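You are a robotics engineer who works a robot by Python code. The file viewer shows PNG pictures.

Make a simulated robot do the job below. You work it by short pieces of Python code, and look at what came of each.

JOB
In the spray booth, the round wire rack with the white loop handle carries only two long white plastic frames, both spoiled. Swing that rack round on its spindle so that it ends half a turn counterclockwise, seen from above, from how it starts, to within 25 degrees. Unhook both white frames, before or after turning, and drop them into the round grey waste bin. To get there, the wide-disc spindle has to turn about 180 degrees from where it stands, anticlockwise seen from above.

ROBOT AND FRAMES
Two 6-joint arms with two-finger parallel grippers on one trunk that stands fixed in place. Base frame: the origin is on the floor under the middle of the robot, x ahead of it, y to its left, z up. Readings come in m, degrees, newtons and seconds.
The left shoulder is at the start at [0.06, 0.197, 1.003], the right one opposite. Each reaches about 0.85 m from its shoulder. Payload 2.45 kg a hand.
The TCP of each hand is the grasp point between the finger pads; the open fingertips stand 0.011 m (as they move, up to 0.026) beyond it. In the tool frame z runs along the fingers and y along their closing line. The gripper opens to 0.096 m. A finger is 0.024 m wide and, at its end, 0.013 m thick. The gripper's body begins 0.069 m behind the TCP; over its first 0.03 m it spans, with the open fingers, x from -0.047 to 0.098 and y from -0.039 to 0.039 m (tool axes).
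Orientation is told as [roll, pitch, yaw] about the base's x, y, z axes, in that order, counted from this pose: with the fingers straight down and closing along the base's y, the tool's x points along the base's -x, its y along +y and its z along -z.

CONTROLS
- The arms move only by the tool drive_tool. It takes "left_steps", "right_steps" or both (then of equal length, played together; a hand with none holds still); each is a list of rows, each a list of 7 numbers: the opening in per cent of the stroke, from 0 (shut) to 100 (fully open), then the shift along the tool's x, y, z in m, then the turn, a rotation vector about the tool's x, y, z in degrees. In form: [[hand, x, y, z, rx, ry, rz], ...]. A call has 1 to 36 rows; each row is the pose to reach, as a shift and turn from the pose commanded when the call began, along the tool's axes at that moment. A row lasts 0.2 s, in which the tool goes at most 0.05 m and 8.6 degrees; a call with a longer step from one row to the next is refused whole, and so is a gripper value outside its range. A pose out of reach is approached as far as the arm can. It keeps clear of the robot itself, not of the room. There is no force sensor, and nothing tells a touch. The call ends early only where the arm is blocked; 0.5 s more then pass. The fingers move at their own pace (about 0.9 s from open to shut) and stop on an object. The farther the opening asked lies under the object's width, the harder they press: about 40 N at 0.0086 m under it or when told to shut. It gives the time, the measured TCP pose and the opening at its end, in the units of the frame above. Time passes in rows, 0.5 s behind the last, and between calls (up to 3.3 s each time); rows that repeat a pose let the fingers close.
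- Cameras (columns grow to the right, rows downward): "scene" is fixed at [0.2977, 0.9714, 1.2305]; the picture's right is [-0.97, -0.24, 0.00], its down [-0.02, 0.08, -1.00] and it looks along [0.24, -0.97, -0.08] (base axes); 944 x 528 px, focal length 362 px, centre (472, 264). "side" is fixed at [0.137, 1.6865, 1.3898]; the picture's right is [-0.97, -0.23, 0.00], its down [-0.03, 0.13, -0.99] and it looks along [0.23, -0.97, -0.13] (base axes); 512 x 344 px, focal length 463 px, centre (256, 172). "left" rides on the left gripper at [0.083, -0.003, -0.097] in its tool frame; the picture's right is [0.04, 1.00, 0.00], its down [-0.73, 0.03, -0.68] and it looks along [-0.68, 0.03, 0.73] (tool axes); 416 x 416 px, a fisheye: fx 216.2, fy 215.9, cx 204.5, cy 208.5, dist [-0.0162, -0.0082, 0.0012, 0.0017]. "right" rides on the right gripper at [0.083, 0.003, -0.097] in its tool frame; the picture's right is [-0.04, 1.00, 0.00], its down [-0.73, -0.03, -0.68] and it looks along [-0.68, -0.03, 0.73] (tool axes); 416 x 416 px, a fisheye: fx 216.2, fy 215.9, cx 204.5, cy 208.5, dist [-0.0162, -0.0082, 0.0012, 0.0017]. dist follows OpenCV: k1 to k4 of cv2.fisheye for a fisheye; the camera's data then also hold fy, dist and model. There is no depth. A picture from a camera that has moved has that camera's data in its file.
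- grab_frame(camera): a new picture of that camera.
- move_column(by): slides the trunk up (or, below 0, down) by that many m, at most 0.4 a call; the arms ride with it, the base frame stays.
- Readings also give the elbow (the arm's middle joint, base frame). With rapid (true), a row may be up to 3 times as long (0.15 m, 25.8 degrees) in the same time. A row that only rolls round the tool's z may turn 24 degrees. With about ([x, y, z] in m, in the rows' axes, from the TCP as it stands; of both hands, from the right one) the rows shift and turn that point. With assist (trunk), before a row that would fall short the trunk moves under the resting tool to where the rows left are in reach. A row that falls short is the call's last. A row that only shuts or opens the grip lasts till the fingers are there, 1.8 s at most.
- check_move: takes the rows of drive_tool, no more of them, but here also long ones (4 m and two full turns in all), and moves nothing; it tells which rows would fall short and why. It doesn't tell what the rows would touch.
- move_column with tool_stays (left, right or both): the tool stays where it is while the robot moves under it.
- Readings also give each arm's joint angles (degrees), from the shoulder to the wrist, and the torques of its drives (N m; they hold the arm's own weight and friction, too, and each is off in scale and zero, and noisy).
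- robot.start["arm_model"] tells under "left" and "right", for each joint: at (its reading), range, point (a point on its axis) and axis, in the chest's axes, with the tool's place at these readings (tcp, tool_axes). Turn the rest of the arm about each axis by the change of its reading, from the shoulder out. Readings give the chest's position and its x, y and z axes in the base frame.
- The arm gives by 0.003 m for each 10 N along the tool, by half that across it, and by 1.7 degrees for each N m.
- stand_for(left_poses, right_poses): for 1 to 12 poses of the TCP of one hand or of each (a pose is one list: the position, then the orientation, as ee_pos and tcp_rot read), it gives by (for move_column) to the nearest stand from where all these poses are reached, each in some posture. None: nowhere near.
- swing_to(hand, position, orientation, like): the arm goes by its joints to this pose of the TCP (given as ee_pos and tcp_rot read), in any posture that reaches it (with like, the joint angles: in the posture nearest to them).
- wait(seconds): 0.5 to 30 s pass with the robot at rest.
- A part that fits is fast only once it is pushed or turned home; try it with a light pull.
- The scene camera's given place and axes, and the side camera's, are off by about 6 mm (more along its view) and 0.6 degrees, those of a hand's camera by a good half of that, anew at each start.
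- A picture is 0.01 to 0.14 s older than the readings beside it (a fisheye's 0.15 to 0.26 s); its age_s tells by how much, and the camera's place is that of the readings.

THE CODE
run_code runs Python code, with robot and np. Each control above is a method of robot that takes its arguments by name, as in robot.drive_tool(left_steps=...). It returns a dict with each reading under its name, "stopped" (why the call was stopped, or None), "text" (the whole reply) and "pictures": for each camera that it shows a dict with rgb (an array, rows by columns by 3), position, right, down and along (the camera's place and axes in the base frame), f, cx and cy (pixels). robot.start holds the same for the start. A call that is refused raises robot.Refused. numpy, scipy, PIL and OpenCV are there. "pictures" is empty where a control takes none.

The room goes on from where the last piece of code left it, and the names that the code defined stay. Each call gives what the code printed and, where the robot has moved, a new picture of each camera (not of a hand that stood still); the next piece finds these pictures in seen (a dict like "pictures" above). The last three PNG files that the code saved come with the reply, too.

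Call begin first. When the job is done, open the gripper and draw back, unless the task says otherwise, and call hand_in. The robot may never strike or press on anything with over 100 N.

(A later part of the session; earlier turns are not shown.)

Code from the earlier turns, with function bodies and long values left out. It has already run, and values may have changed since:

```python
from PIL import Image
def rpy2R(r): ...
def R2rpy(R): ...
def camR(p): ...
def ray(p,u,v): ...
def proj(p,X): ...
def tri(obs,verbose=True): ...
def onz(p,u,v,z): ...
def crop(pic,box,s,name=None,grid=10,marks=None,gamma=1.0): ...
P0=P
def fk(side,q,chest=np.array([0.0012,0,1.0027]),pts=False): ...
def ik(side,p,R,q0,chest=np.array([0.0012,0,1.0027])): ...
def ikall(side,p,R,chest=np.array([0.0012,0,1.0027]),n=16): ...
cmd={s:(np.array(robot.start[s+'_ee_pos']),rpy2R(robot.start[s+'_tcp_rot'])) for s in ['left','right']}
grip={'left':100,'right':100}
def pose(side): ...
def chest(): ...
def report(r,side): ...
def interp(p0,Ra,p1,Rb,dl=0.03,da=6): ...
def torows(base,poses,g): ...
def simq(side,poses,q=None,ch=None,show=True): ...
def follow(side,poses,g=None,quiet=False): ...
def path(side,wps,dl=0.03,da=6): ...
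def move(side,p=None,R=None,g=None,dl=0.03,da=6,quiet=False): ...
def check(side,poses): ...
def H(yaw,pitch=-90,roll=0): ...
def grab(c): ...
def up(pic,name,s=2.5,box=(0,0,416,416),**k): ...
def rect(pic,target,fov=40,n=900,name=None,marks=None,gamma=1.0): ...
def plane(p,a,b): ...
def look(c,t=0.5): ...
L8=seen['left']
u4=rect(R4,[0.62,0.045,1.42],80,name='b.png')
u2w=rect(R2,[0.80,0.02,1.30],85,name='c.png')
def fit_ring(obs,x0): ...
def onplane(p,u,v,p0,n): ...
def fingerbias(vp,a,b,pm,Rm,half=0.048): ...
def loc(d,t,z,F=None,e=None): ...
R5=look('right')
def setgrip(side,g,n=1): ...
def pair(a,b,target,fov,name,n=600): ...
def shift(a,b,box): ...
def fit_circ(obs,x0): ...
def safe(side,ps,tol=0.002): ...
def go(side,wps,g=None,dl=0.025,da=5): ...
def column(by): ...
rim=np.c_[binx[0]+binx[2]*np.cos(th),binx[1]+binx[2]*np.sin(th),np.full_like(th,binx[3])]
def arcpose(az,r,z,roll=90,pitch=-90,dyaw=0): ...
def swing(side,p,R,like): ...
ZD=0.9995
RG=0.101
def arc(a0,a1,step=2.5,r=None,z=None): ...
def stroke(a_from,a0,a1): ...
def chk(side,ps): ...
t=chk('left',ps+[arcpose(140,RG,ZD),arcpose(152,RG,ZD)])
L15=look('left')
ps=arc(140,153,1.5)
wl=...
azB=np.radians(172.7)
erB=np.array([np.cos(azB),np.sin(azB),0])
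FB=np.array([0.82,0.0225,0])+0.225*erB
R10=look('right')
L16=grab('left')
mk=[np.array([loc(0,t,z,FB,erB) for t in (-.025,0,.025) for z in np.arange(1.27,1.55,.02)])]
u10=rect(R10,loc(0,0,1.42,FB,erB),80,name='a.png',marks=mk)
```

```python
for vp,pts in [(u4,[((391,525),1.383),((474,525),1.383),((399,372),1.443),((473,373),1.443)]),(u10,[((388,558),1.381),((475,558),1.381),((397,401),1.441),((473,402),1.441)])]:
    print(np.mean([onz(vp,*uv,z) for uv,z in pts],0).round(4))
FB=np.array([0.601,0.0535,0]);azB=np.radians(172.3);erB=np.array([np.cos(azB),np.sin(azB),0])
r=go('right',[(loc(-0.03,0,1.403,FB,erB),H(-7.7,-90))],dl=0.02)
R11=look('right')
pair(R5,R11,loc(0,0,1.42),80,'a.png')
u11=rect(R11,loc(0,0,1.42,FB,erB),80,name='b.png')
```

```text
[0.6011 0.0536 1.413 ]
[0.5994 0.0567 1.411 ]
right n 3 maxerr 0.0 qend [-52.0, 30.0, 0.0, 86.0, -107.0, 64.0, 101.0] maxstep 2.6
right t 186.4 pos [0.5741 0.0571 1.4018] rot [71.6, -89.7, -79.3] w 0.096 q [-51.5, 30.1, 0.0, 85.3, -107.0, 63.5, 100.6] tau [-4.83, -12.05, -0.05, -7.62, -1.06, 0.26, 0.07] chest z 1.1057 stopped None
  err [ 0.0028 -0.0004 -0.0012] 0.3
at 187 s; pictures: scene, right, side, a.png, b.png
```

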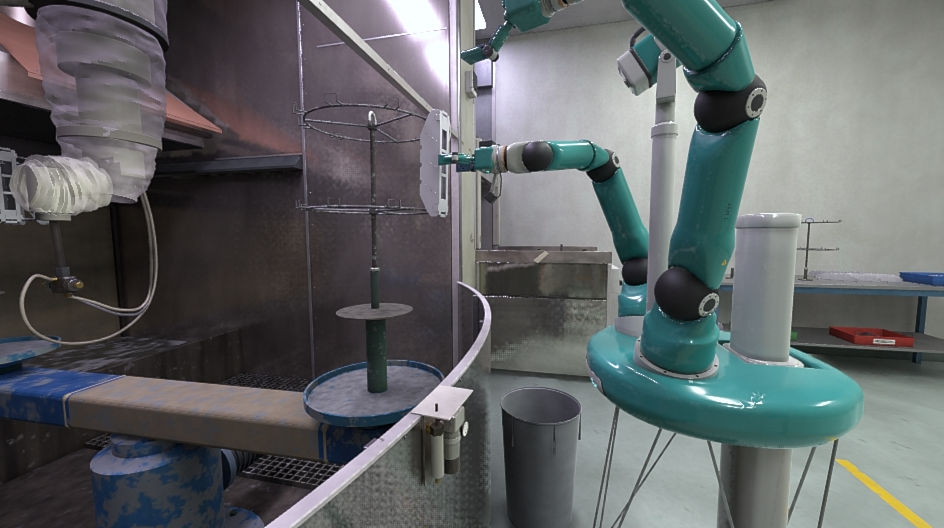

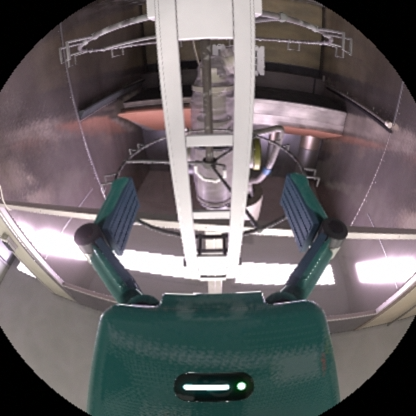

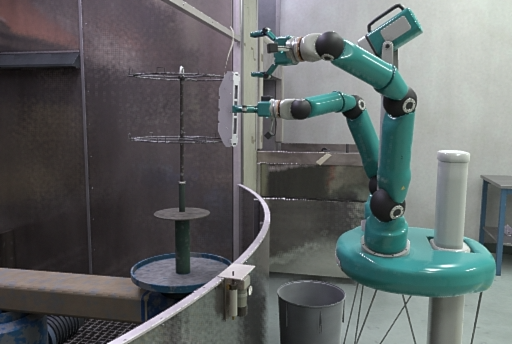

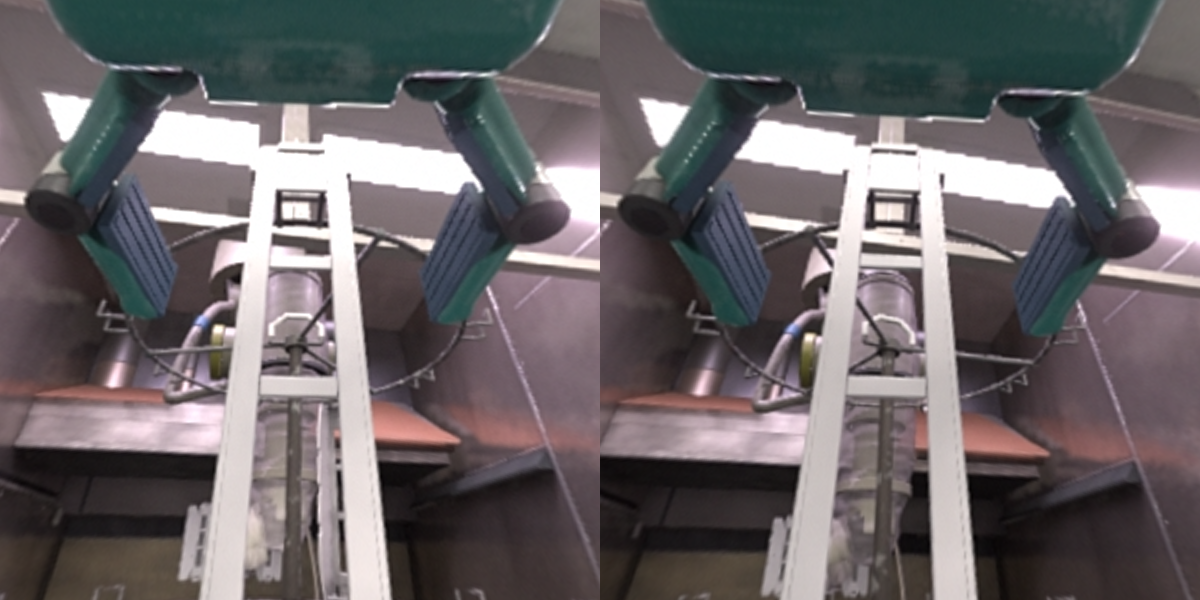

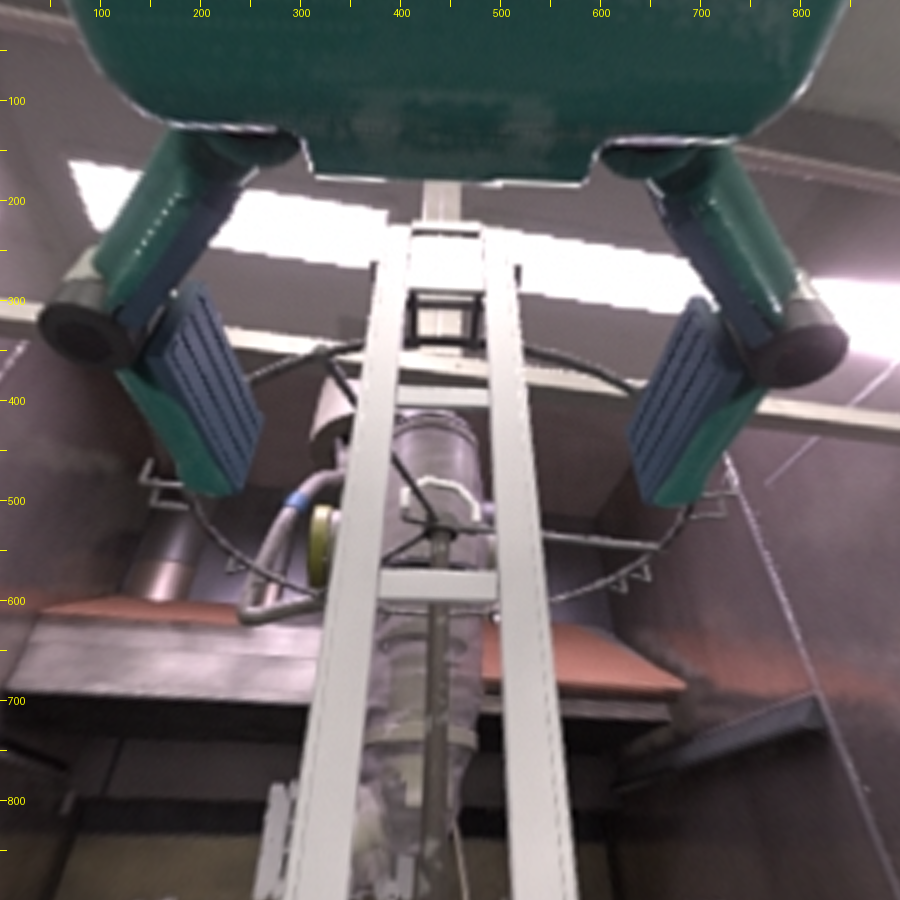

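```python
r=go('right',[(loc(0.023,0.0005,1.404,FB,erB),H(-7.7,-90))],g=80,dl=0.012)
setgrip('right',62,2);setgrip('right',44,3)
B1={c:look(c) for c in ['left','scene','right']}
pg=cmd['right'][0].copy()
r=move('right',pg+[0,0,0.012],dl=0.004)
B2={c:look(c) for c in ['scene']}
s=shift(B1['scene'],B2['scene'],(360,106,386,134));print('loop shift',s)
if abs(s[0][1])<1.2:
    r=move('right',pg+[0,0,0.026],dl=0.004)
B3={c:look(c) for c in ['left','scene','right']}
print('loop shift',shift(B1['scene'],B3['scene'],(360,106,386,134)))
pair(B1['scene'],B3['scene'],[0.75,0.05,1.42],28,'a.png')
pair(B1['left'],B3['left'],[0.68,0.05,1.42],45,'b.png')
```

```text
right n 5 maxerr 0.0 qend [-47.0, 35.0, 0.0, 76.0, -108.0, 58.0, 97.0] maxstep 2.1
right t 188.3 pos [0.6246 0.0506 1.4049] rot [70.2, -89.5, -78.0] w 0.0766 q [-46.4, 35.2, 0.0, 75.4, -107.2, 57.6, 97.0] tau [-5.59, -13.41, -0.27, -7.79, -0.99, 0.19, -0.06] chest z 1.1057 stopped None
  err [ 0.0007 -0.0003  0.0009] 0.51
right t 189.2 pos [0.6247 0.0503 1.405 ] rot [67.0, -89.6, -74.9] w 0.0598 q [-46.6, 35.3, 0.0, 75.3, -107.1, 57.7, 96.9] tau [-6.06, -12.54, -0.2, -7.89, -0.9, 0.3, -0.05] chest z 1.1057 stopped None
right t 190.4 pos [0.6252 0.0503 1.4052] rot [64.6, -89.8, -72.4] w 0.0521 q [-46.5, 35.4, 0.0, 75.1, -107.1, 57.6, 96.7] tau [-5.87, -12.93, 0.26, -8.2, -0.88, 0.29, -0.01] chest z 1.1057 stopped None
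right t 193.1 pos [0.6258 0.0514 1.4151] rot [63.5, -89.6, -71.3] w 0.0521 q [-46.8, 35.5, 0.0, 72.9, -105.6, 57.3, 94.3] tau [-5.58, -13.61, -0.09, -8.25, -1.08, 0.17, -0.04] chest z 1.1057 stopped None
  err [ 0.0019  0.0005 -0.0009] 0.41
loop shift (array([-1.1 , -0.01], dtype=float32), 0.987)
right t 194.6 pos [0.6256 0.0517 1.4302] rot [56.9, -89.6, -64.7] w 0.0521 q [-47.2, 35.8, 0.0, 69.6, -103.5, 56.9, 90.6] tau [-6.2, -13.64, -0.58, -7.95, -1.2, 0.02, 0.01] chest z 1.1057 stopped None
  err [0.0017 0.0008 0.0002] 0.41
loop shift (array([-1.12, -0.01], dtype=float32), 0.989)
at 196 s; pictures: scene, right, side, a.png, b.png
```

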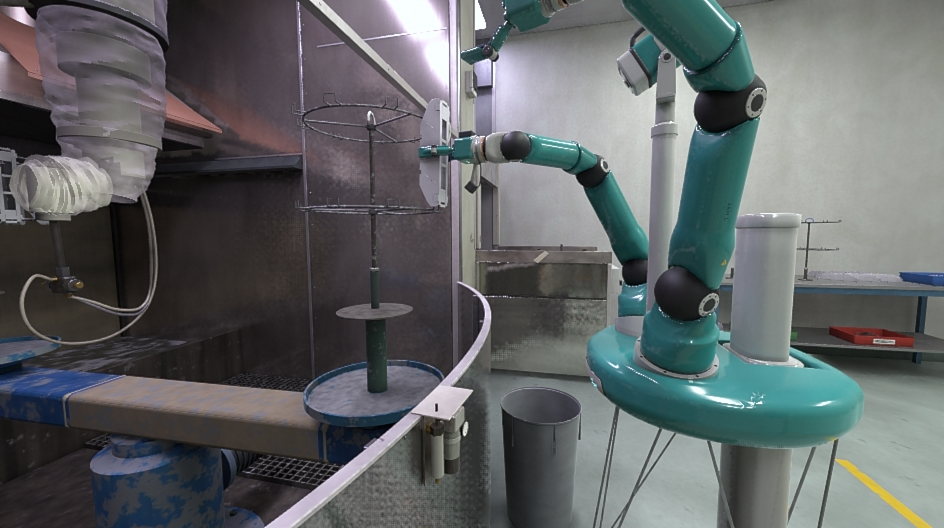

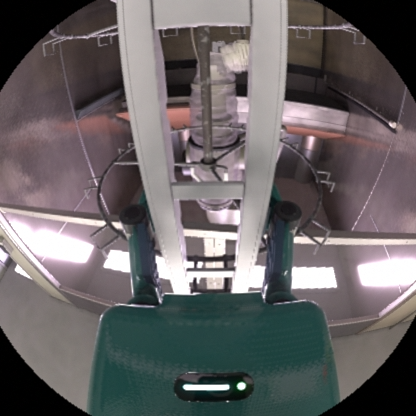

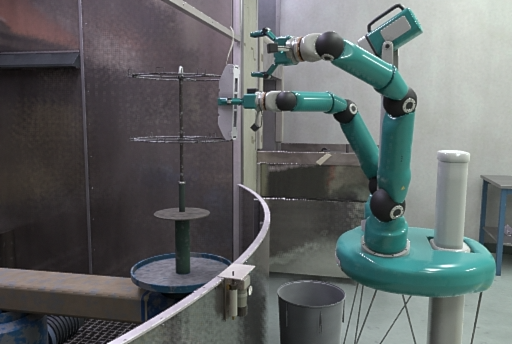

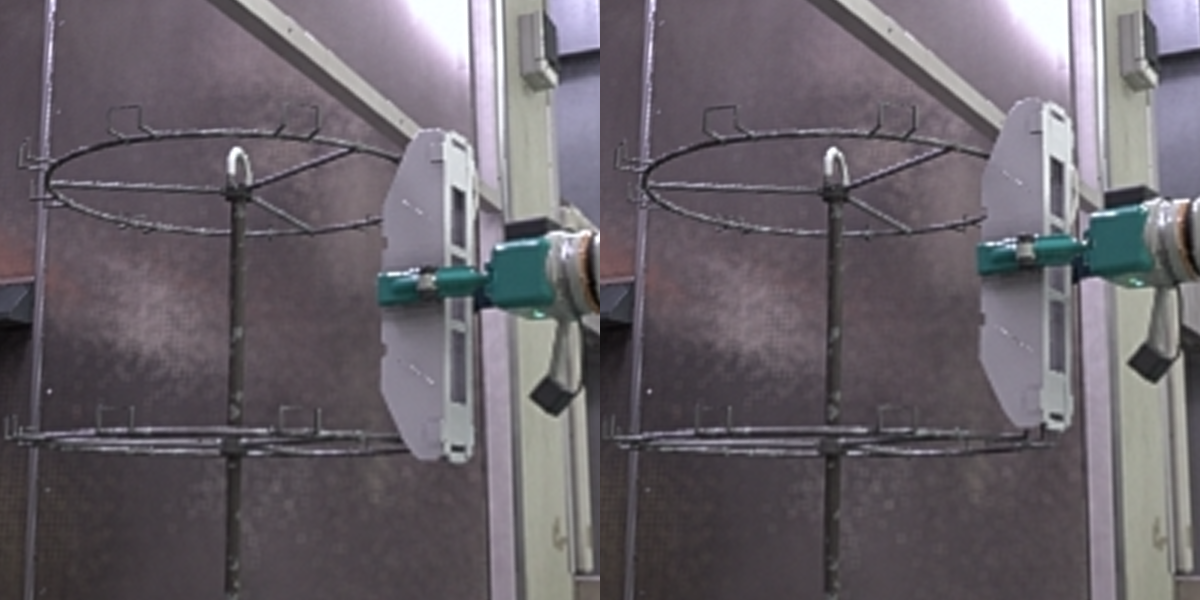

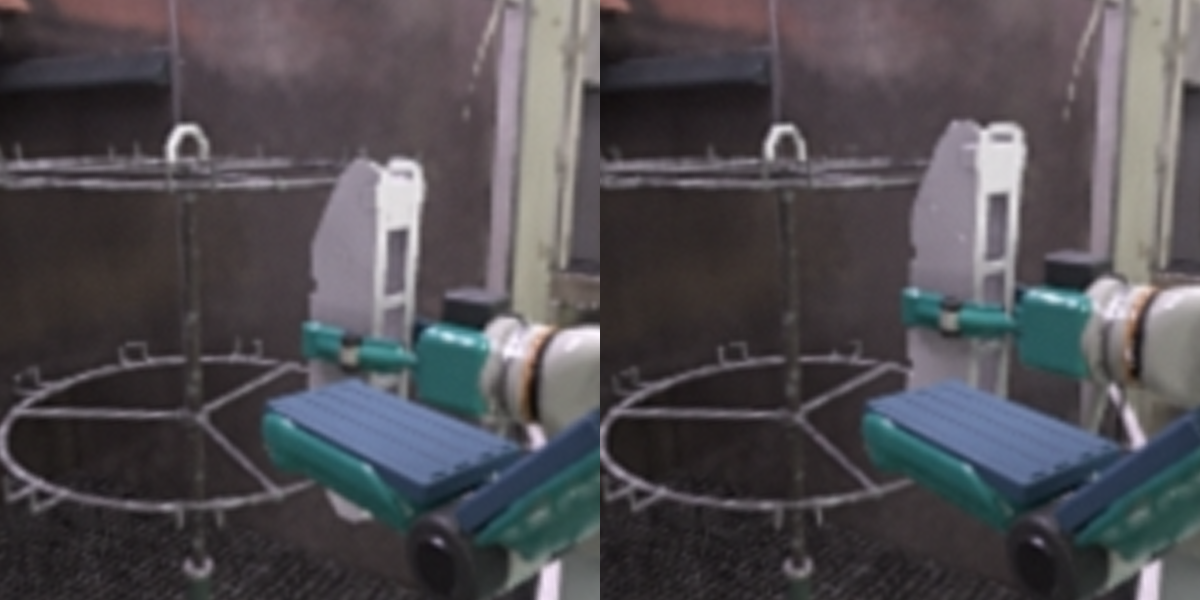

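```python
r=move('right',pg+[0,0,0.028]+0.012*erB,dl=0.004)
B4={c:look(c) for c in ['scene']}
s=shift(B3['scene'],B4['scene'],(360,106,386,134));print('loop shift',s)
s2=shift(B3['scene'],B4['scene'],(362,200,386,222));print('low hub shift',s2)
if np.abs(s[0]).max()<0.5 and np.abs(s2[0]).max()<0.5:
    r=move('right',pg+[0,0,0.028]+0.085*erB,dl=0.012)
B5={c:look(c) for c in ['scene']}
print('loop shift',shift(B3['scene'],B5['scene'],(360,106,386,134)))
pair(B4['scene'],B5['scene'],[0.72,0.05,1.42],30,'a.png')
```

```text
right t 197.3 pos [0.6138 0.0532 1.4327] rot [66.9, -89.7, -74.8] w 0.0521 q [-48.4, 34.5, 0.0, 71.7, -103.6, 58.2, 91.2] tau [-6.29, -13.85, -0.1, -7.95, -1.02, 0.11, -0.03] chest z 1.1057 stopped None
  err [0.0018 0.0007 0.0007] 0.36
loop shift (array([-0.  ,  0.03], dtype=float32), 0.998)
low hub shift (array([-0.02, -0.  ], dtype=float32), 0.993)
right t 199.6 pos [0.5418 0.0631 1.4336] rot [66.3, -89.6, -74.0] w 0.0521 q [-55.9, 27.6, 0.0, 83.9, -103.0, 66.3, 95.3] tau [-5.28, -10.44, -0.28, -8.35, -1.08, 0.39, -0.12] chest z 1.1057 stopped None
  err [0.0022 0.0008 0.0016] 0.4
loop shift (array([ 0.02, -0.  ], dtype=float32), 0.999)
at 200 s; pictures: scene, right, side, a.png
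```

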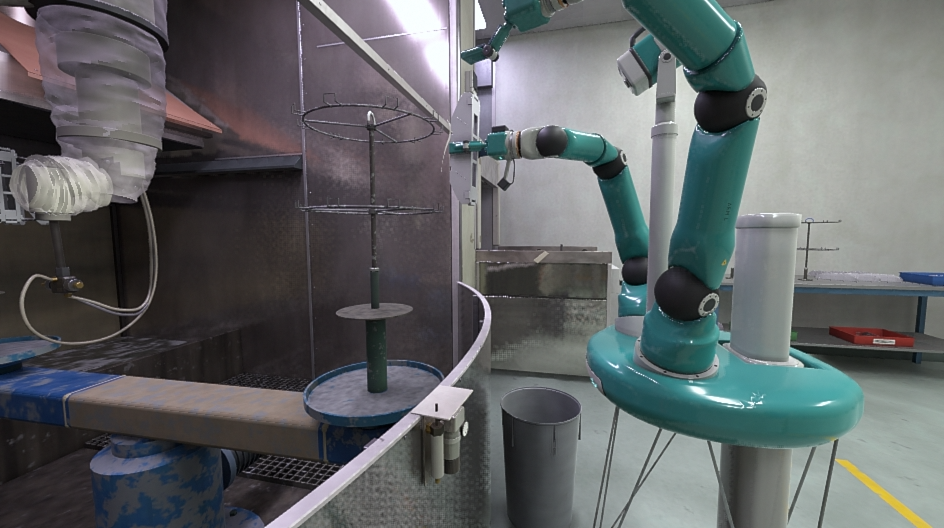

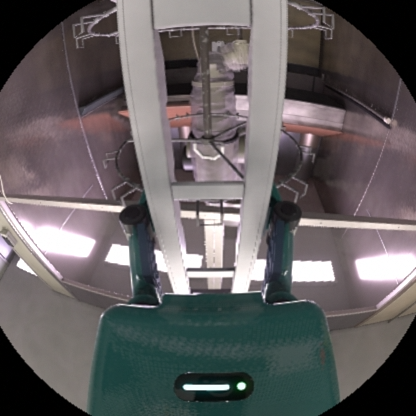

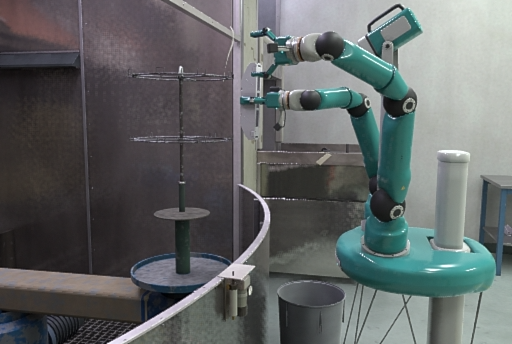

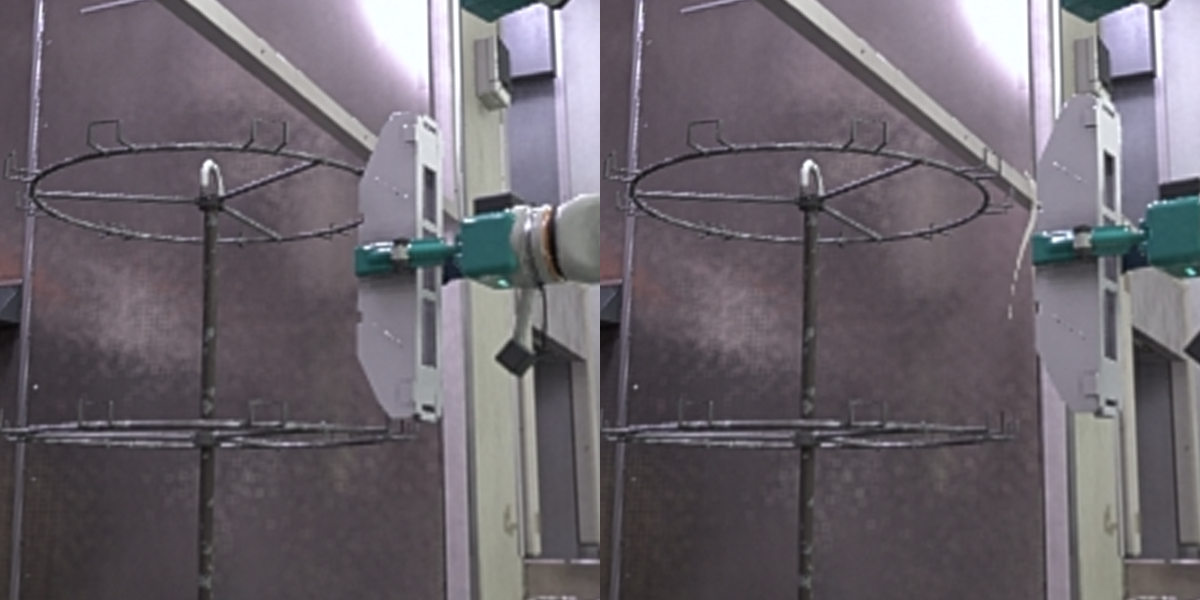

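```python
wp=[([0.51,0.0,1.425],H(-6,-88)),([0.49,-0.15,1.38],H(-12,-75)),([0.44,-0.42,1.20],H(-38,-62)),([0.372,-0.535,1.09],H(-55,-62))]
ps=path('right',wp,0.025,5);assert safe('right',ps)
t=chk('right',ps);print(t);assert 'every row' in t
r=follow('right',ps)
r=column(-0.35)
B={c:look(c) for c in ['scene']}
pm,Rm=pose('right')
mk=[rim,np.array([[pm[0],pm[1],z] for z in np.arange(0.52,0.75,0.02)])]
rect(B['scene'],[0.37,-0.53,0.6],30,700,'a.png',mk);
```

```text
right n 31 maxerr 0.0 qend [35.0, -1.0, 0.0, 140.0, -144.0, 43.0, 145.0] maxstep 6.5
every row is in reach
right t 206.8 pos [ 0.3741 -0.5319  1.0849] rot [0.7, -62.0, -55.3] w 0.0521 q [34.1, -0.5, 0.0, 140.6, -144.0, 43.7, 146.1] tau [-3.7, -9.05, -0.3, -6.59, -0.26, 1.44, -0.09] chest z 1.1057 stopped None
  err [ 0.0021  0.0031 -0.0051] 0.46
left t 211.6 pos [0.4399 0.401  1.2016] rot [88.1, 0.1, -109.9] w 0.0958 q [31.8, -9.5, 0.0, 67.4, -121.4, -62.5, 24.0] tau [-1.89, -5.77, -0.02, -6.51, 1.51, 0.58, -0.1] chest z 0.7584 stopped None
  err [-0.0001  0.001   0.0016]
right t 211.6 pos [ 0.3749 -0.5313  0.7365] rot [0.7, -61.8, -55.4] w 0.0521 q [34.2, -0.1, 0.0, 140.8, -144.5, 44.1, 146.7] tau [-3.27, -8.45, -0.24, -5.35, -0.33, 1.54, -0.02] chest z 0.7584 stopped None
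  err [ 0.0029  0.0037 -0.0035]
at 212 s; pictures: scene, right, left, side, a.png
```

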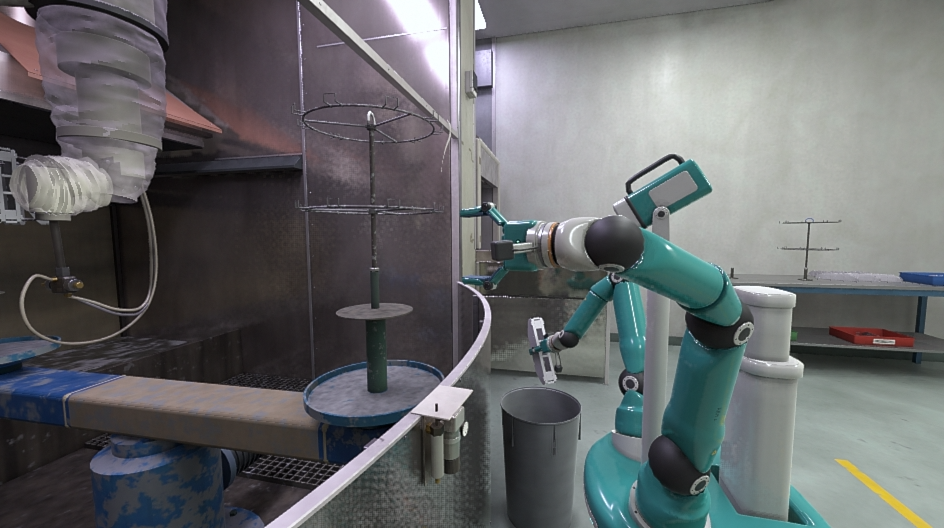

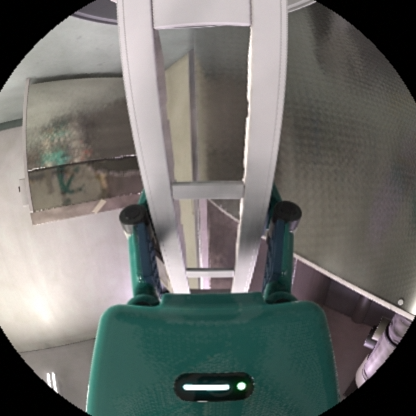

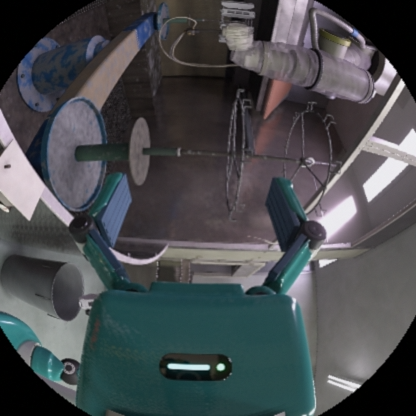

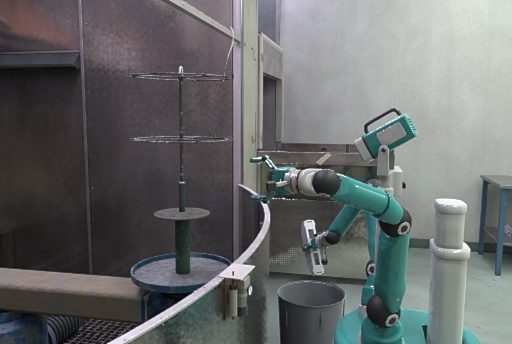

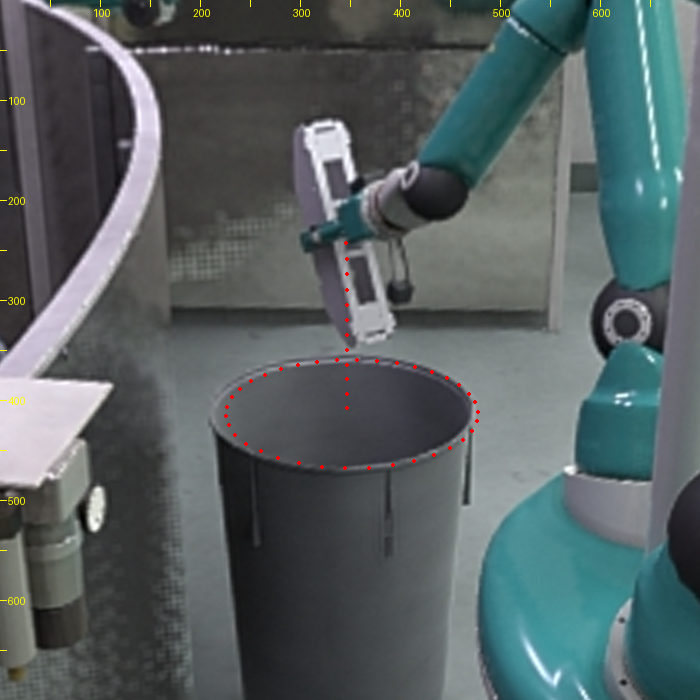

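```python
cmd['right']=pose('right')
r=column(-0.08)
r=go('right',[([0.378,-0.543,0.605],H(-55,-62))])
B1s=look('scene')
r=setgrip('right',100,4)
B2s=look('scene',1.5)
pair(B1s,B2s,[0.37,-0.53,0.5],32,'a.png')
```

```text
left t 213.7 pos [0.4401 0.3998 1.1216] rot [88.1, 0.1, -109.9] w 0.0958 q [31.7, -9.3, 0.0, 66.6, -121.8, -62.8, 24.6] tau [-1.25, -5.86, -0.14, -6.49, 1.55, 0.65, -0.09] chest z 0.6772 stopped None
  err [ 0.0001 -0.0002  0.0016]
right t 213.7 pos [ 0.3747 -0.5307  0.6567] rot [0.8, -62.0, -55.3] w 0.0521 q [33.9, -0.5, 0.0, 140.6, -144.0, 43.9, 146.1] tau [-2.84, -8.58, -0.2, -5.72, -0.34, 1.48, 0.04] chest z 0.6772 stopped None
  err [-0.0002  0.0006  0.0005]
right n 3 maxerr 0.0 qend [38.0, 10.0, 0.0, 141.0, -154.0, 52.0, 156.0] maxstep 3.9
right t 214.7 pos [ 0.3763 -0.5439  0.6059] rot [0.7, -62.0, -55.8] w 0.0521 q [38.6, 9.4, 0.0, 140.8, -154.0, 51.3, 156.0] tau [-4.82, -11.04, -0.48, -5.01, -0.13, 1.44, -0.05] chest z 0.6772 stopped None
  err [-0.0017 -0.0009  0.0009] 0.38
right t 216.7 pos [ 0.3782 -0.5448  0.605 ] rot [-0.1, -61.9, -55.2] w 0.0954 q [38.5, 9.5, 0.0, 140.6, -153.6, 51.2, 155.4] tau [-3.7, -10.1, -0.6, -4.91, -0.12, 1.3, -0.03] chest z 0.6771 stopped None
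at 218 s; pictures: scene, right, left, side, a.png
```

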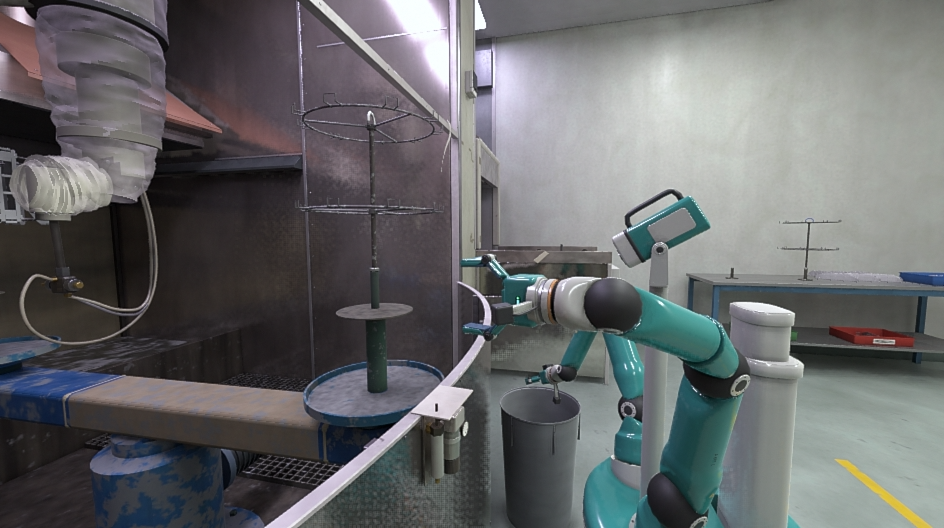

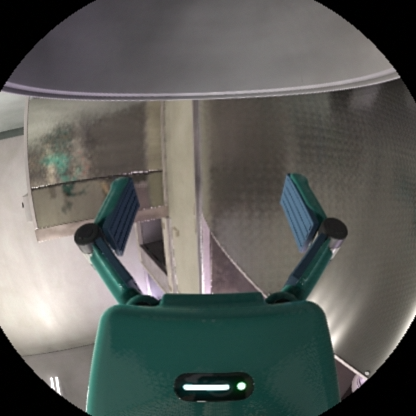

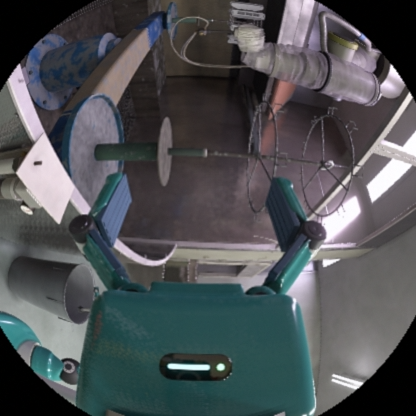

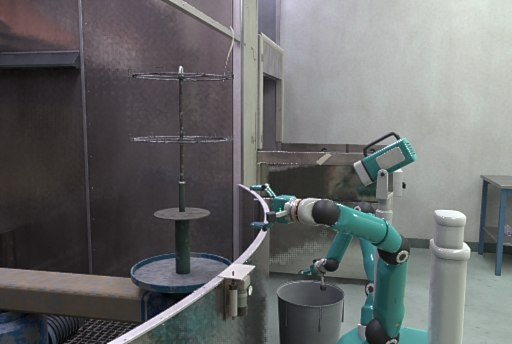

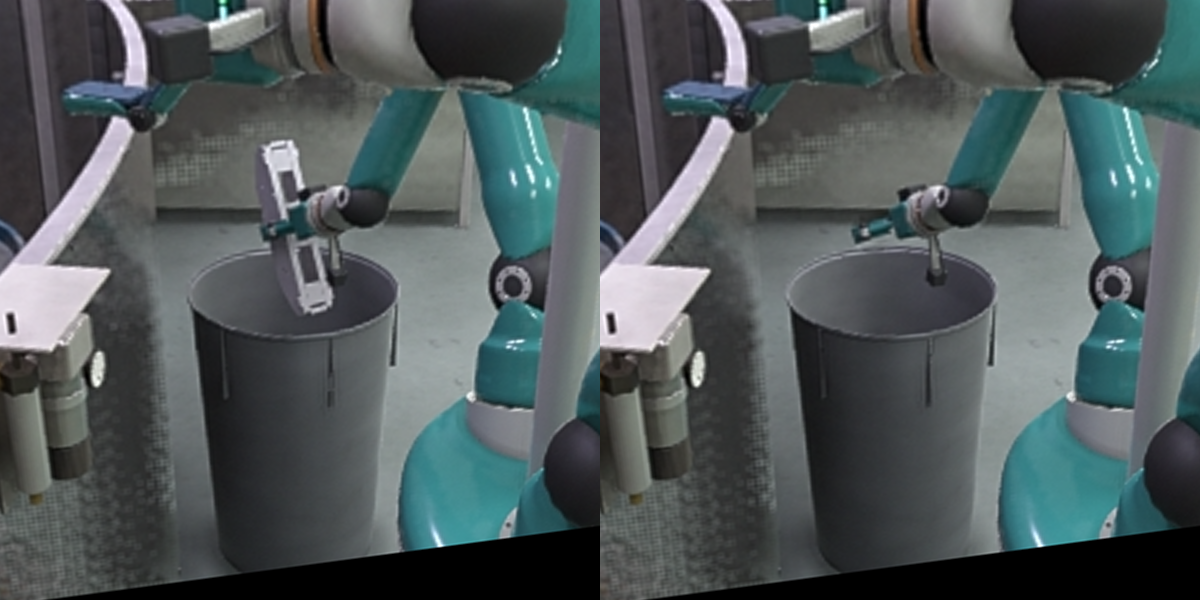

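```python
r=go('right',[([0.372,-0.535,0.68],None)])
r=column(0.325)
r=go('right',[([0.38,-0.50,1.02],H(-35,-10))])
R12=look('right')
rect(R12,[0.368,-0.528,0.2],45,700,'a.png',gamma=0.7)
L17=grab('left')
w17=rect(L17,[0.82,0.024,1.38],50,name='b.png')
w8b=rect(L8,[0.82,0.024,1.38],55,name='c.png')
```

```text
right n 4 maxerr 0.0 qend [33.0, -4.0, 0.0, 139.0, -139.0, 41.0, 140.0] maxstep 5.0
right t 219.5 pos [ 0.3714 -0.5358  0.6799] rot [-0.1, -61.9, -55.2] w 0.0954 q [33.1, -4.4, 0.0, 138.8, -137.8, 40.0, 139.2] tau [-2.56, -8.13, -0.46, -6.12, -0.31, 1.02, -0.02] chest z 0.6771 stopped None
  err [-0.0006 -0.0008 -0.0001] 0.31
left t 224.1 pos [0.4393 0.3976 1.4469] rot [88.1, 0.1, -109.9] w 0.0958 q [31.4, -9.3, 0.0, 66.3, -122.1, -62.7, 24.9] tau [-2.12, -5.2, -0.03, -6.95, 1.41, 0.51, 0.05] chest z 1.0 stopped None
  err [-0.0007 -0.0024  0.0019]
right t 224.1 pos [ 0.3708 -0.5356  1.0045] rot [-0.1, -61.9, -55.2] w 0.0954 q [32.8, -4.6, 0.0, 138.7, -137.3, 39.9, 138.7] tau [-3.27, -8.39, -0.06, -6.19, -0.25, 1.08, -0.06] chest z 1.0 stopped None
  err [-0.0012 -0.0006 -0.0005]
right n 12 maxerr 0.0 qend [32.0, 3.0, 0.0, 97.0, -19.0, 60.0, 8.0] maxstep 19.3
right t 226.9 pos [ 0.3805 -0.5     1.0196] rot [0.1, -10.0, -35.1] w 0.0954 q [32.3, 3.1, 0.0, 96.4, -19.2, 60.4, 7.9] tau [-3.95, -10.44, -0.4, -6.95, 0.08, 0.04, 0.04] chest z 1.0 stopped None
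  err [ 0.0005  0.     -0.0004] 0.13
at 227 s; pictures: scene, right, left, side, a.png, b.png, c.png
```

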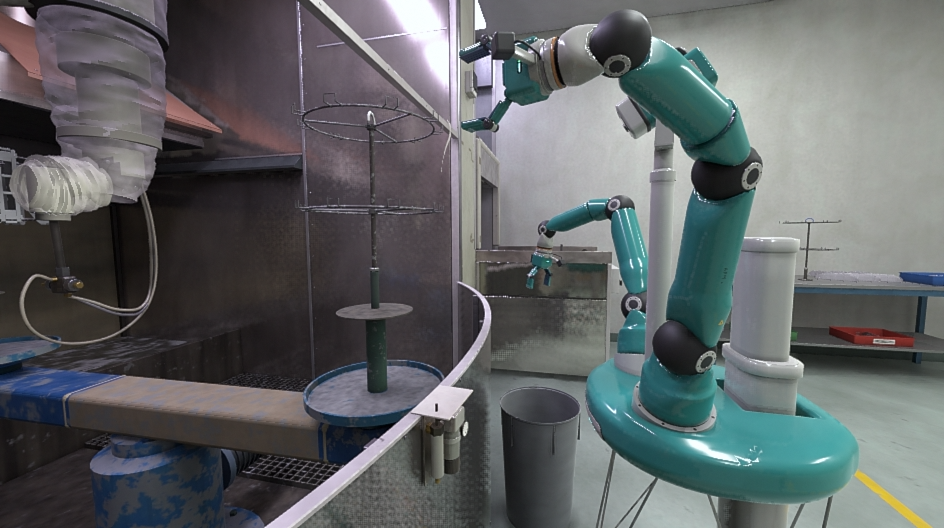

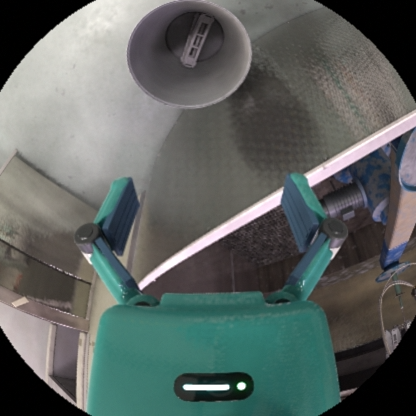

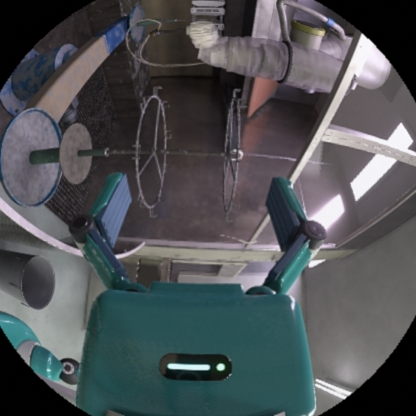

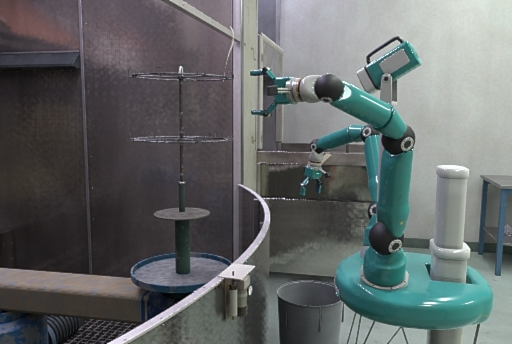

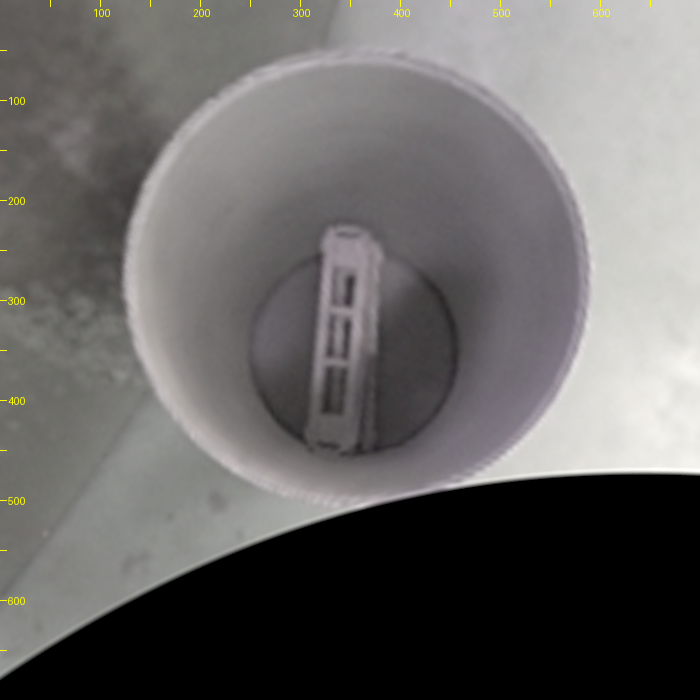

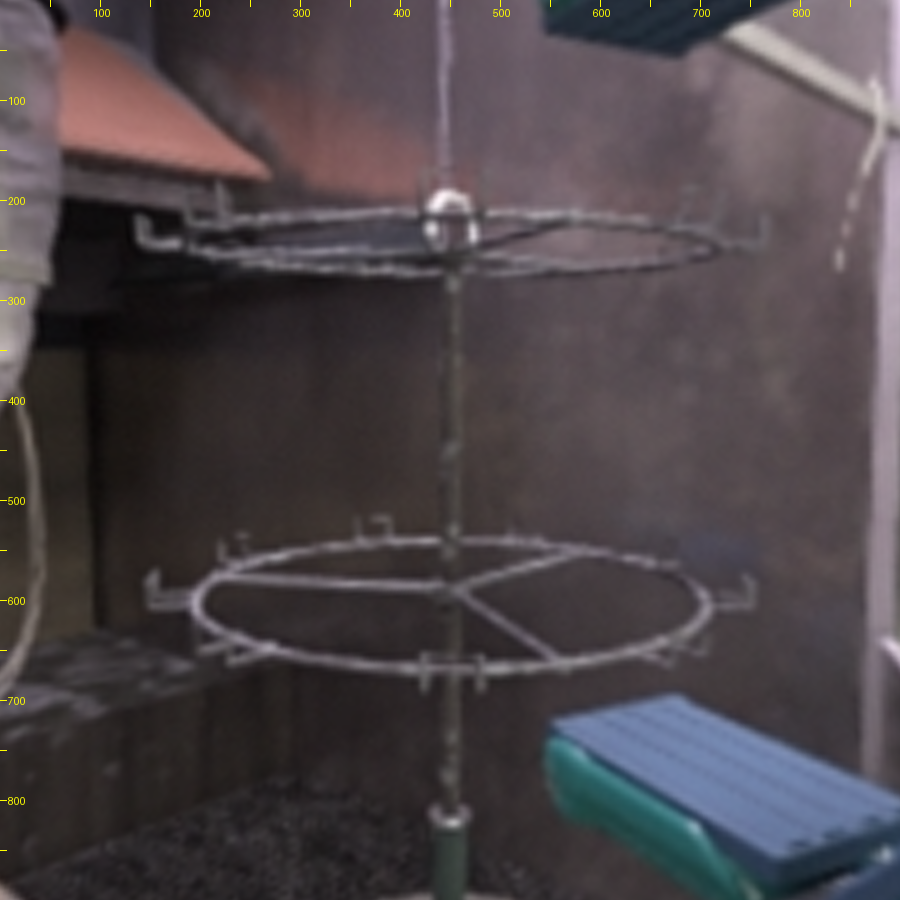

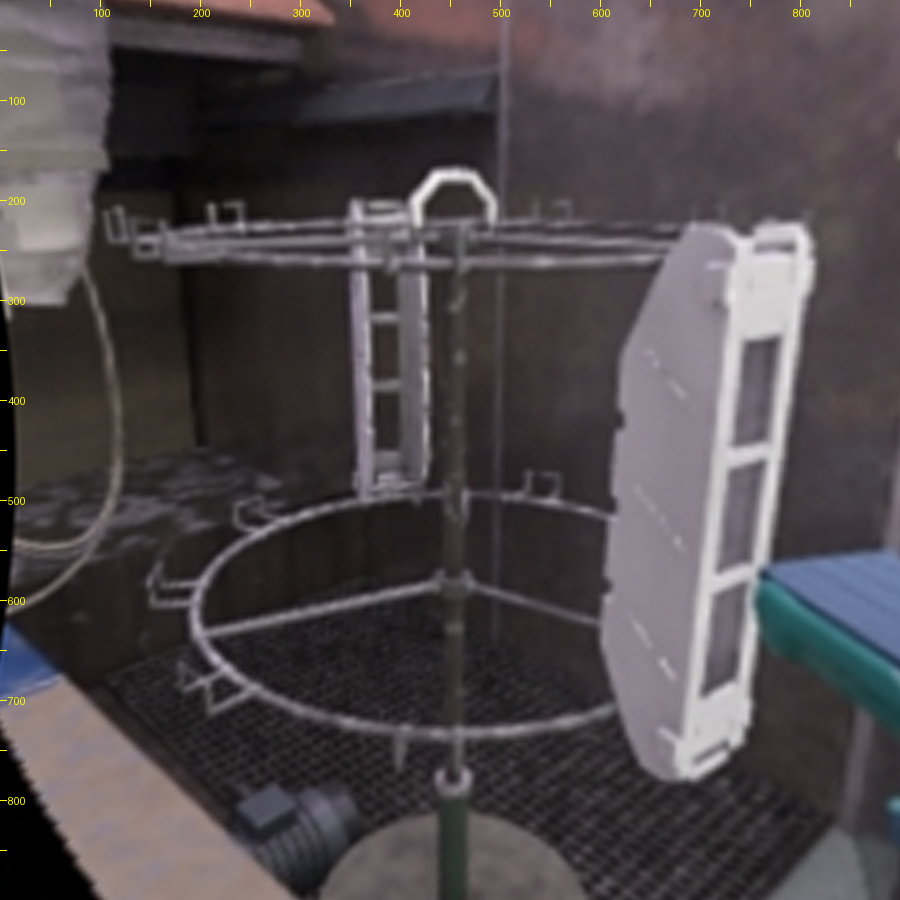

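```python
def spokes(vp,hub,ends,z):
    h=onz(vp,*hub,z);a=[np.degrees(np.arctan2(*(onz(vp,*e,z)-h)[[1,0]]))%360 for e in ends];print(h.round(3),np.round(a,1),np.round(np.mod(a,120),1));return np.mean(np.mod(a,120))
s0=spokes(u2w,(438,485),[(565,268),(572,553),(215,505)],1.29)
spokes(w8b,(455,582),[(200,635),(600,624),(418,495)],1.287)
s1=spokes(w17,(452,588),[(222,577),(560,663),(580,550)],1.287)
print('turn',120+(s1-s0)%120)
wl=[([0.50,0.40,1.18],H(-20,-90,90)),([0.58,0.25,1.09],H(-32,-88,90)),arcpose(155,0.22,1.03),arcpose(160,0.155,ZD)]
cmd['left']=pose('left')
ps=path('left',wl,0.025,5);assert safe('left',ps)
t=chk('left',ps+[arcpose(160,RG,ZD),arcpose(143,RG,ZD)]);print(t);assert 'every row' in t
r=follow('left',ps,g=60)
L18=look('left')
rect(L18,[0.75,0.04,1.0],70,600,name='a.png');
```

```text
[0.829 0.026 1.29 ] [193.1 311.8  75.6] [73.1 71.8 75.6]
[0.814 0.025 1.287] [ 71.4 194.2 327.5] [71.4 74.2 87.5]
[0.81  0.033 1.287] [ 31.1 151.4 273. ] [31.1 31.4 33. ]
turn 198.37041403276203
left n 29 maxerr 0.0 qend [-6.0, 42.0, 0.0, 112.0, -15.0, -58.0, -102.0] maxstep 7.8
every row is in reach
left t 233.6 pos [0.6742 0.0763 0.9972] rot [89.9, -0.4, -110.0] w 0.0577 q [-5.9, 42.3, 0.0, 111.6, -15.3, -57.9, -102.0] tau [-6.02, -11.1, 0.04, -5.16, -0.49, -1.39, -0.03] chest z 1.0 stopped None
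  err [-0.0016 -0.0007 -0.0023] 0.41
at 234 s; pictures: scene, left, side, a.png
```

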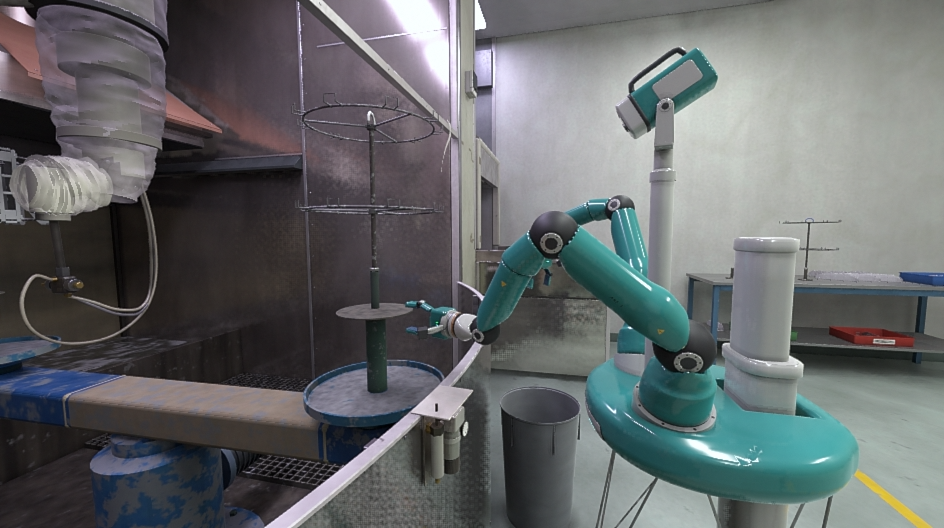

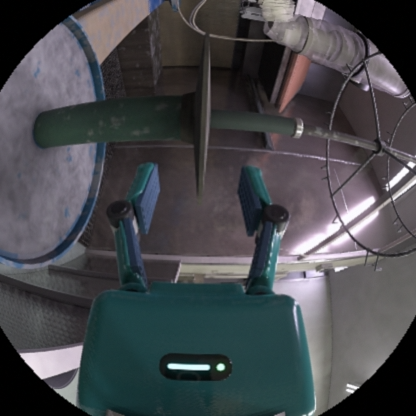

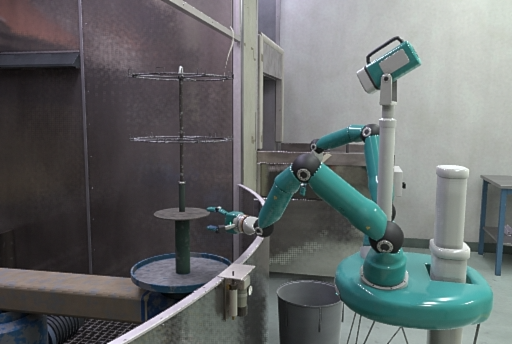

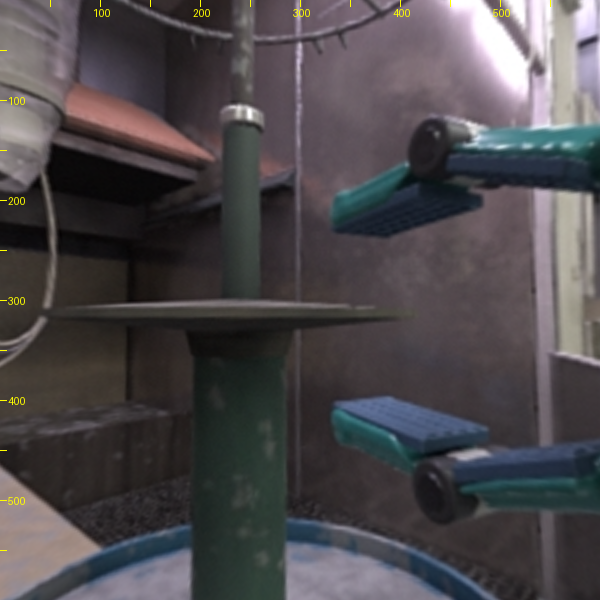

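```python
cmd['left']=pose('left')
ZD=0.9992
r=go('left',[arcpose(160,RG,ZD)],g=40,dl=0.012)
setgrip('left',16,1);setgrip('left',3,3)
La=look('left')
ps=arc(160,143,1.5);assert safe('left',ps);follow('left',ps)
Lb=look('left')
setgrip('left',50,2)
r=go('left',[arcpose(143,0.17,ZD)],dl=0.015)
r=go('left',[arcpose(143,0.23,1.03),([0.56,0.26,1.12],H(-32,-88,90)),([0.46,0.36,1.25],H(-22,-90,90)),([0.42,0.36,1.44],H(-22,-88,90))],g=100)
L19=look('left',2.0)
w19=rect(L19,[0.82,0.024,1.36],55,name='b.png')
Image.fromarray(np.hstack([La['rgb'],Lb['rgb']])).save('a.png')
Sf=grab('scene')
pair(P0['scene'],Sf,[0.82,0.022,1.30],42,'c.png')
```

```text
left n 5 maxerr 0.0 qend [-7.0, 49.0, 0.0, 98.0, -15.0, -51.0, -101.0] maxstep 3.0
left t 235.4 pos [0.7276 0.0602 0.9982] rot [89.9, 0.4, -110.0] w 0.0385 q [-7.1, 48.5, 0.0, 97.5, -15.4, -50.1, -100.8] tau [-7.27, -12.28, 0.0, -5.77, -0.2, -1.52, -0.05] chest z 1.0 stopped None
  err [ 0.001   0.0017 -0.001 ] 0.41
left t 236.2 pos [0.726  0.0592 0.9982] rot [89.9, 0.4, -110.0] w 0.0155 q [-7.2, 48.4, 0.0, 97.7, -15.3, -50.1, -100.8] tau [-6.9, -12.0, -0.08, -6.01, -0.35, -1.42, -0.03] chest z 1.0 stopped None
left t 237.6 pos [0.7287 0.0602 0.9988] rot [89.9, 0.4, -110.0] w 0.0097 q [-7.2, 48.4, 0.0, 97.5, -15.3, -50.0, -100.6] tau [-5.99, -11.83, -0.19, -5.96, -0.23, -1.36, -0.06] chest z 1.0 stopped None
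left n 12 maxerr 0.0 qend [2.0, 50.0, 0.0, 86.0, -55.0, -47.0, -71.0] maxstep 3.5
left t 241.0 pos [0.7431 0.0862 0.9991] rot [89.5, 0.1, -127.2] w 0.0097 q [2.3, 50.2, 0.0, 85.0, -56.3, -45.8, -69.5] tau [-5.73, -13.79, -0.18, -7.52, 0.96, -1.46, 0.0] chest z 1.0004 stopped None
  err [ 0.0023  0.0014 -0.0001] 0.55
left t 242.5 pos [0.7435 0.0884 1.0014] rot [89.9, 0.6, -127.1] w 0.0479 q [2.4, 50.3, 0.0, 84.9, -56.2, -46.1, -70.0] tau [-7.46, -12.43, 0.02, -6.66, 0.34, -1.27, 0.02] chest z 1.0004 stopped None
left n 5 maxerr 0.0 qend [8.0, 42.0, 0.0, 100.0, -56.0, -53.0, -75.0] maxstep 4.0
left t 244.1 pos [0.687  0.1284 1.    ] rot [89.9, 0.6, -127.0] w 0.0479 q [7.6, 41.8, 0.0, 100.1, -56.9, -52.6, -74.9] tau [-7.02, -11.3, -0.04, -6.0, 0.26, -1.32, 0.03] chest z 1.0004 stopped None
  err [0.0013 0.0021 0.0008] 0.61
left n 26 maxerr 0.0 qend [27.0, -16.0, 0.0, 76.0, -123.0, -60.0, 24.0] maxstep 6.4
left t 249.7 pos [0.4205 0.3606 1.4432] rot [87.9, -0.1, -111.9] w 0.0956 q [26.3, -15.4, 0.0, 74.9, -124.2, -59.6, 25.0] tau [-1.59, -4.06, -0.05, -6.69, 1.41, 0.63, -0.04] chest z 1.0004 stopped None
  err [0.0005 0.0006 0.0032] 0.17
at 252 s; pictures: scene, left, side, b.png, a.png, c.png
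```

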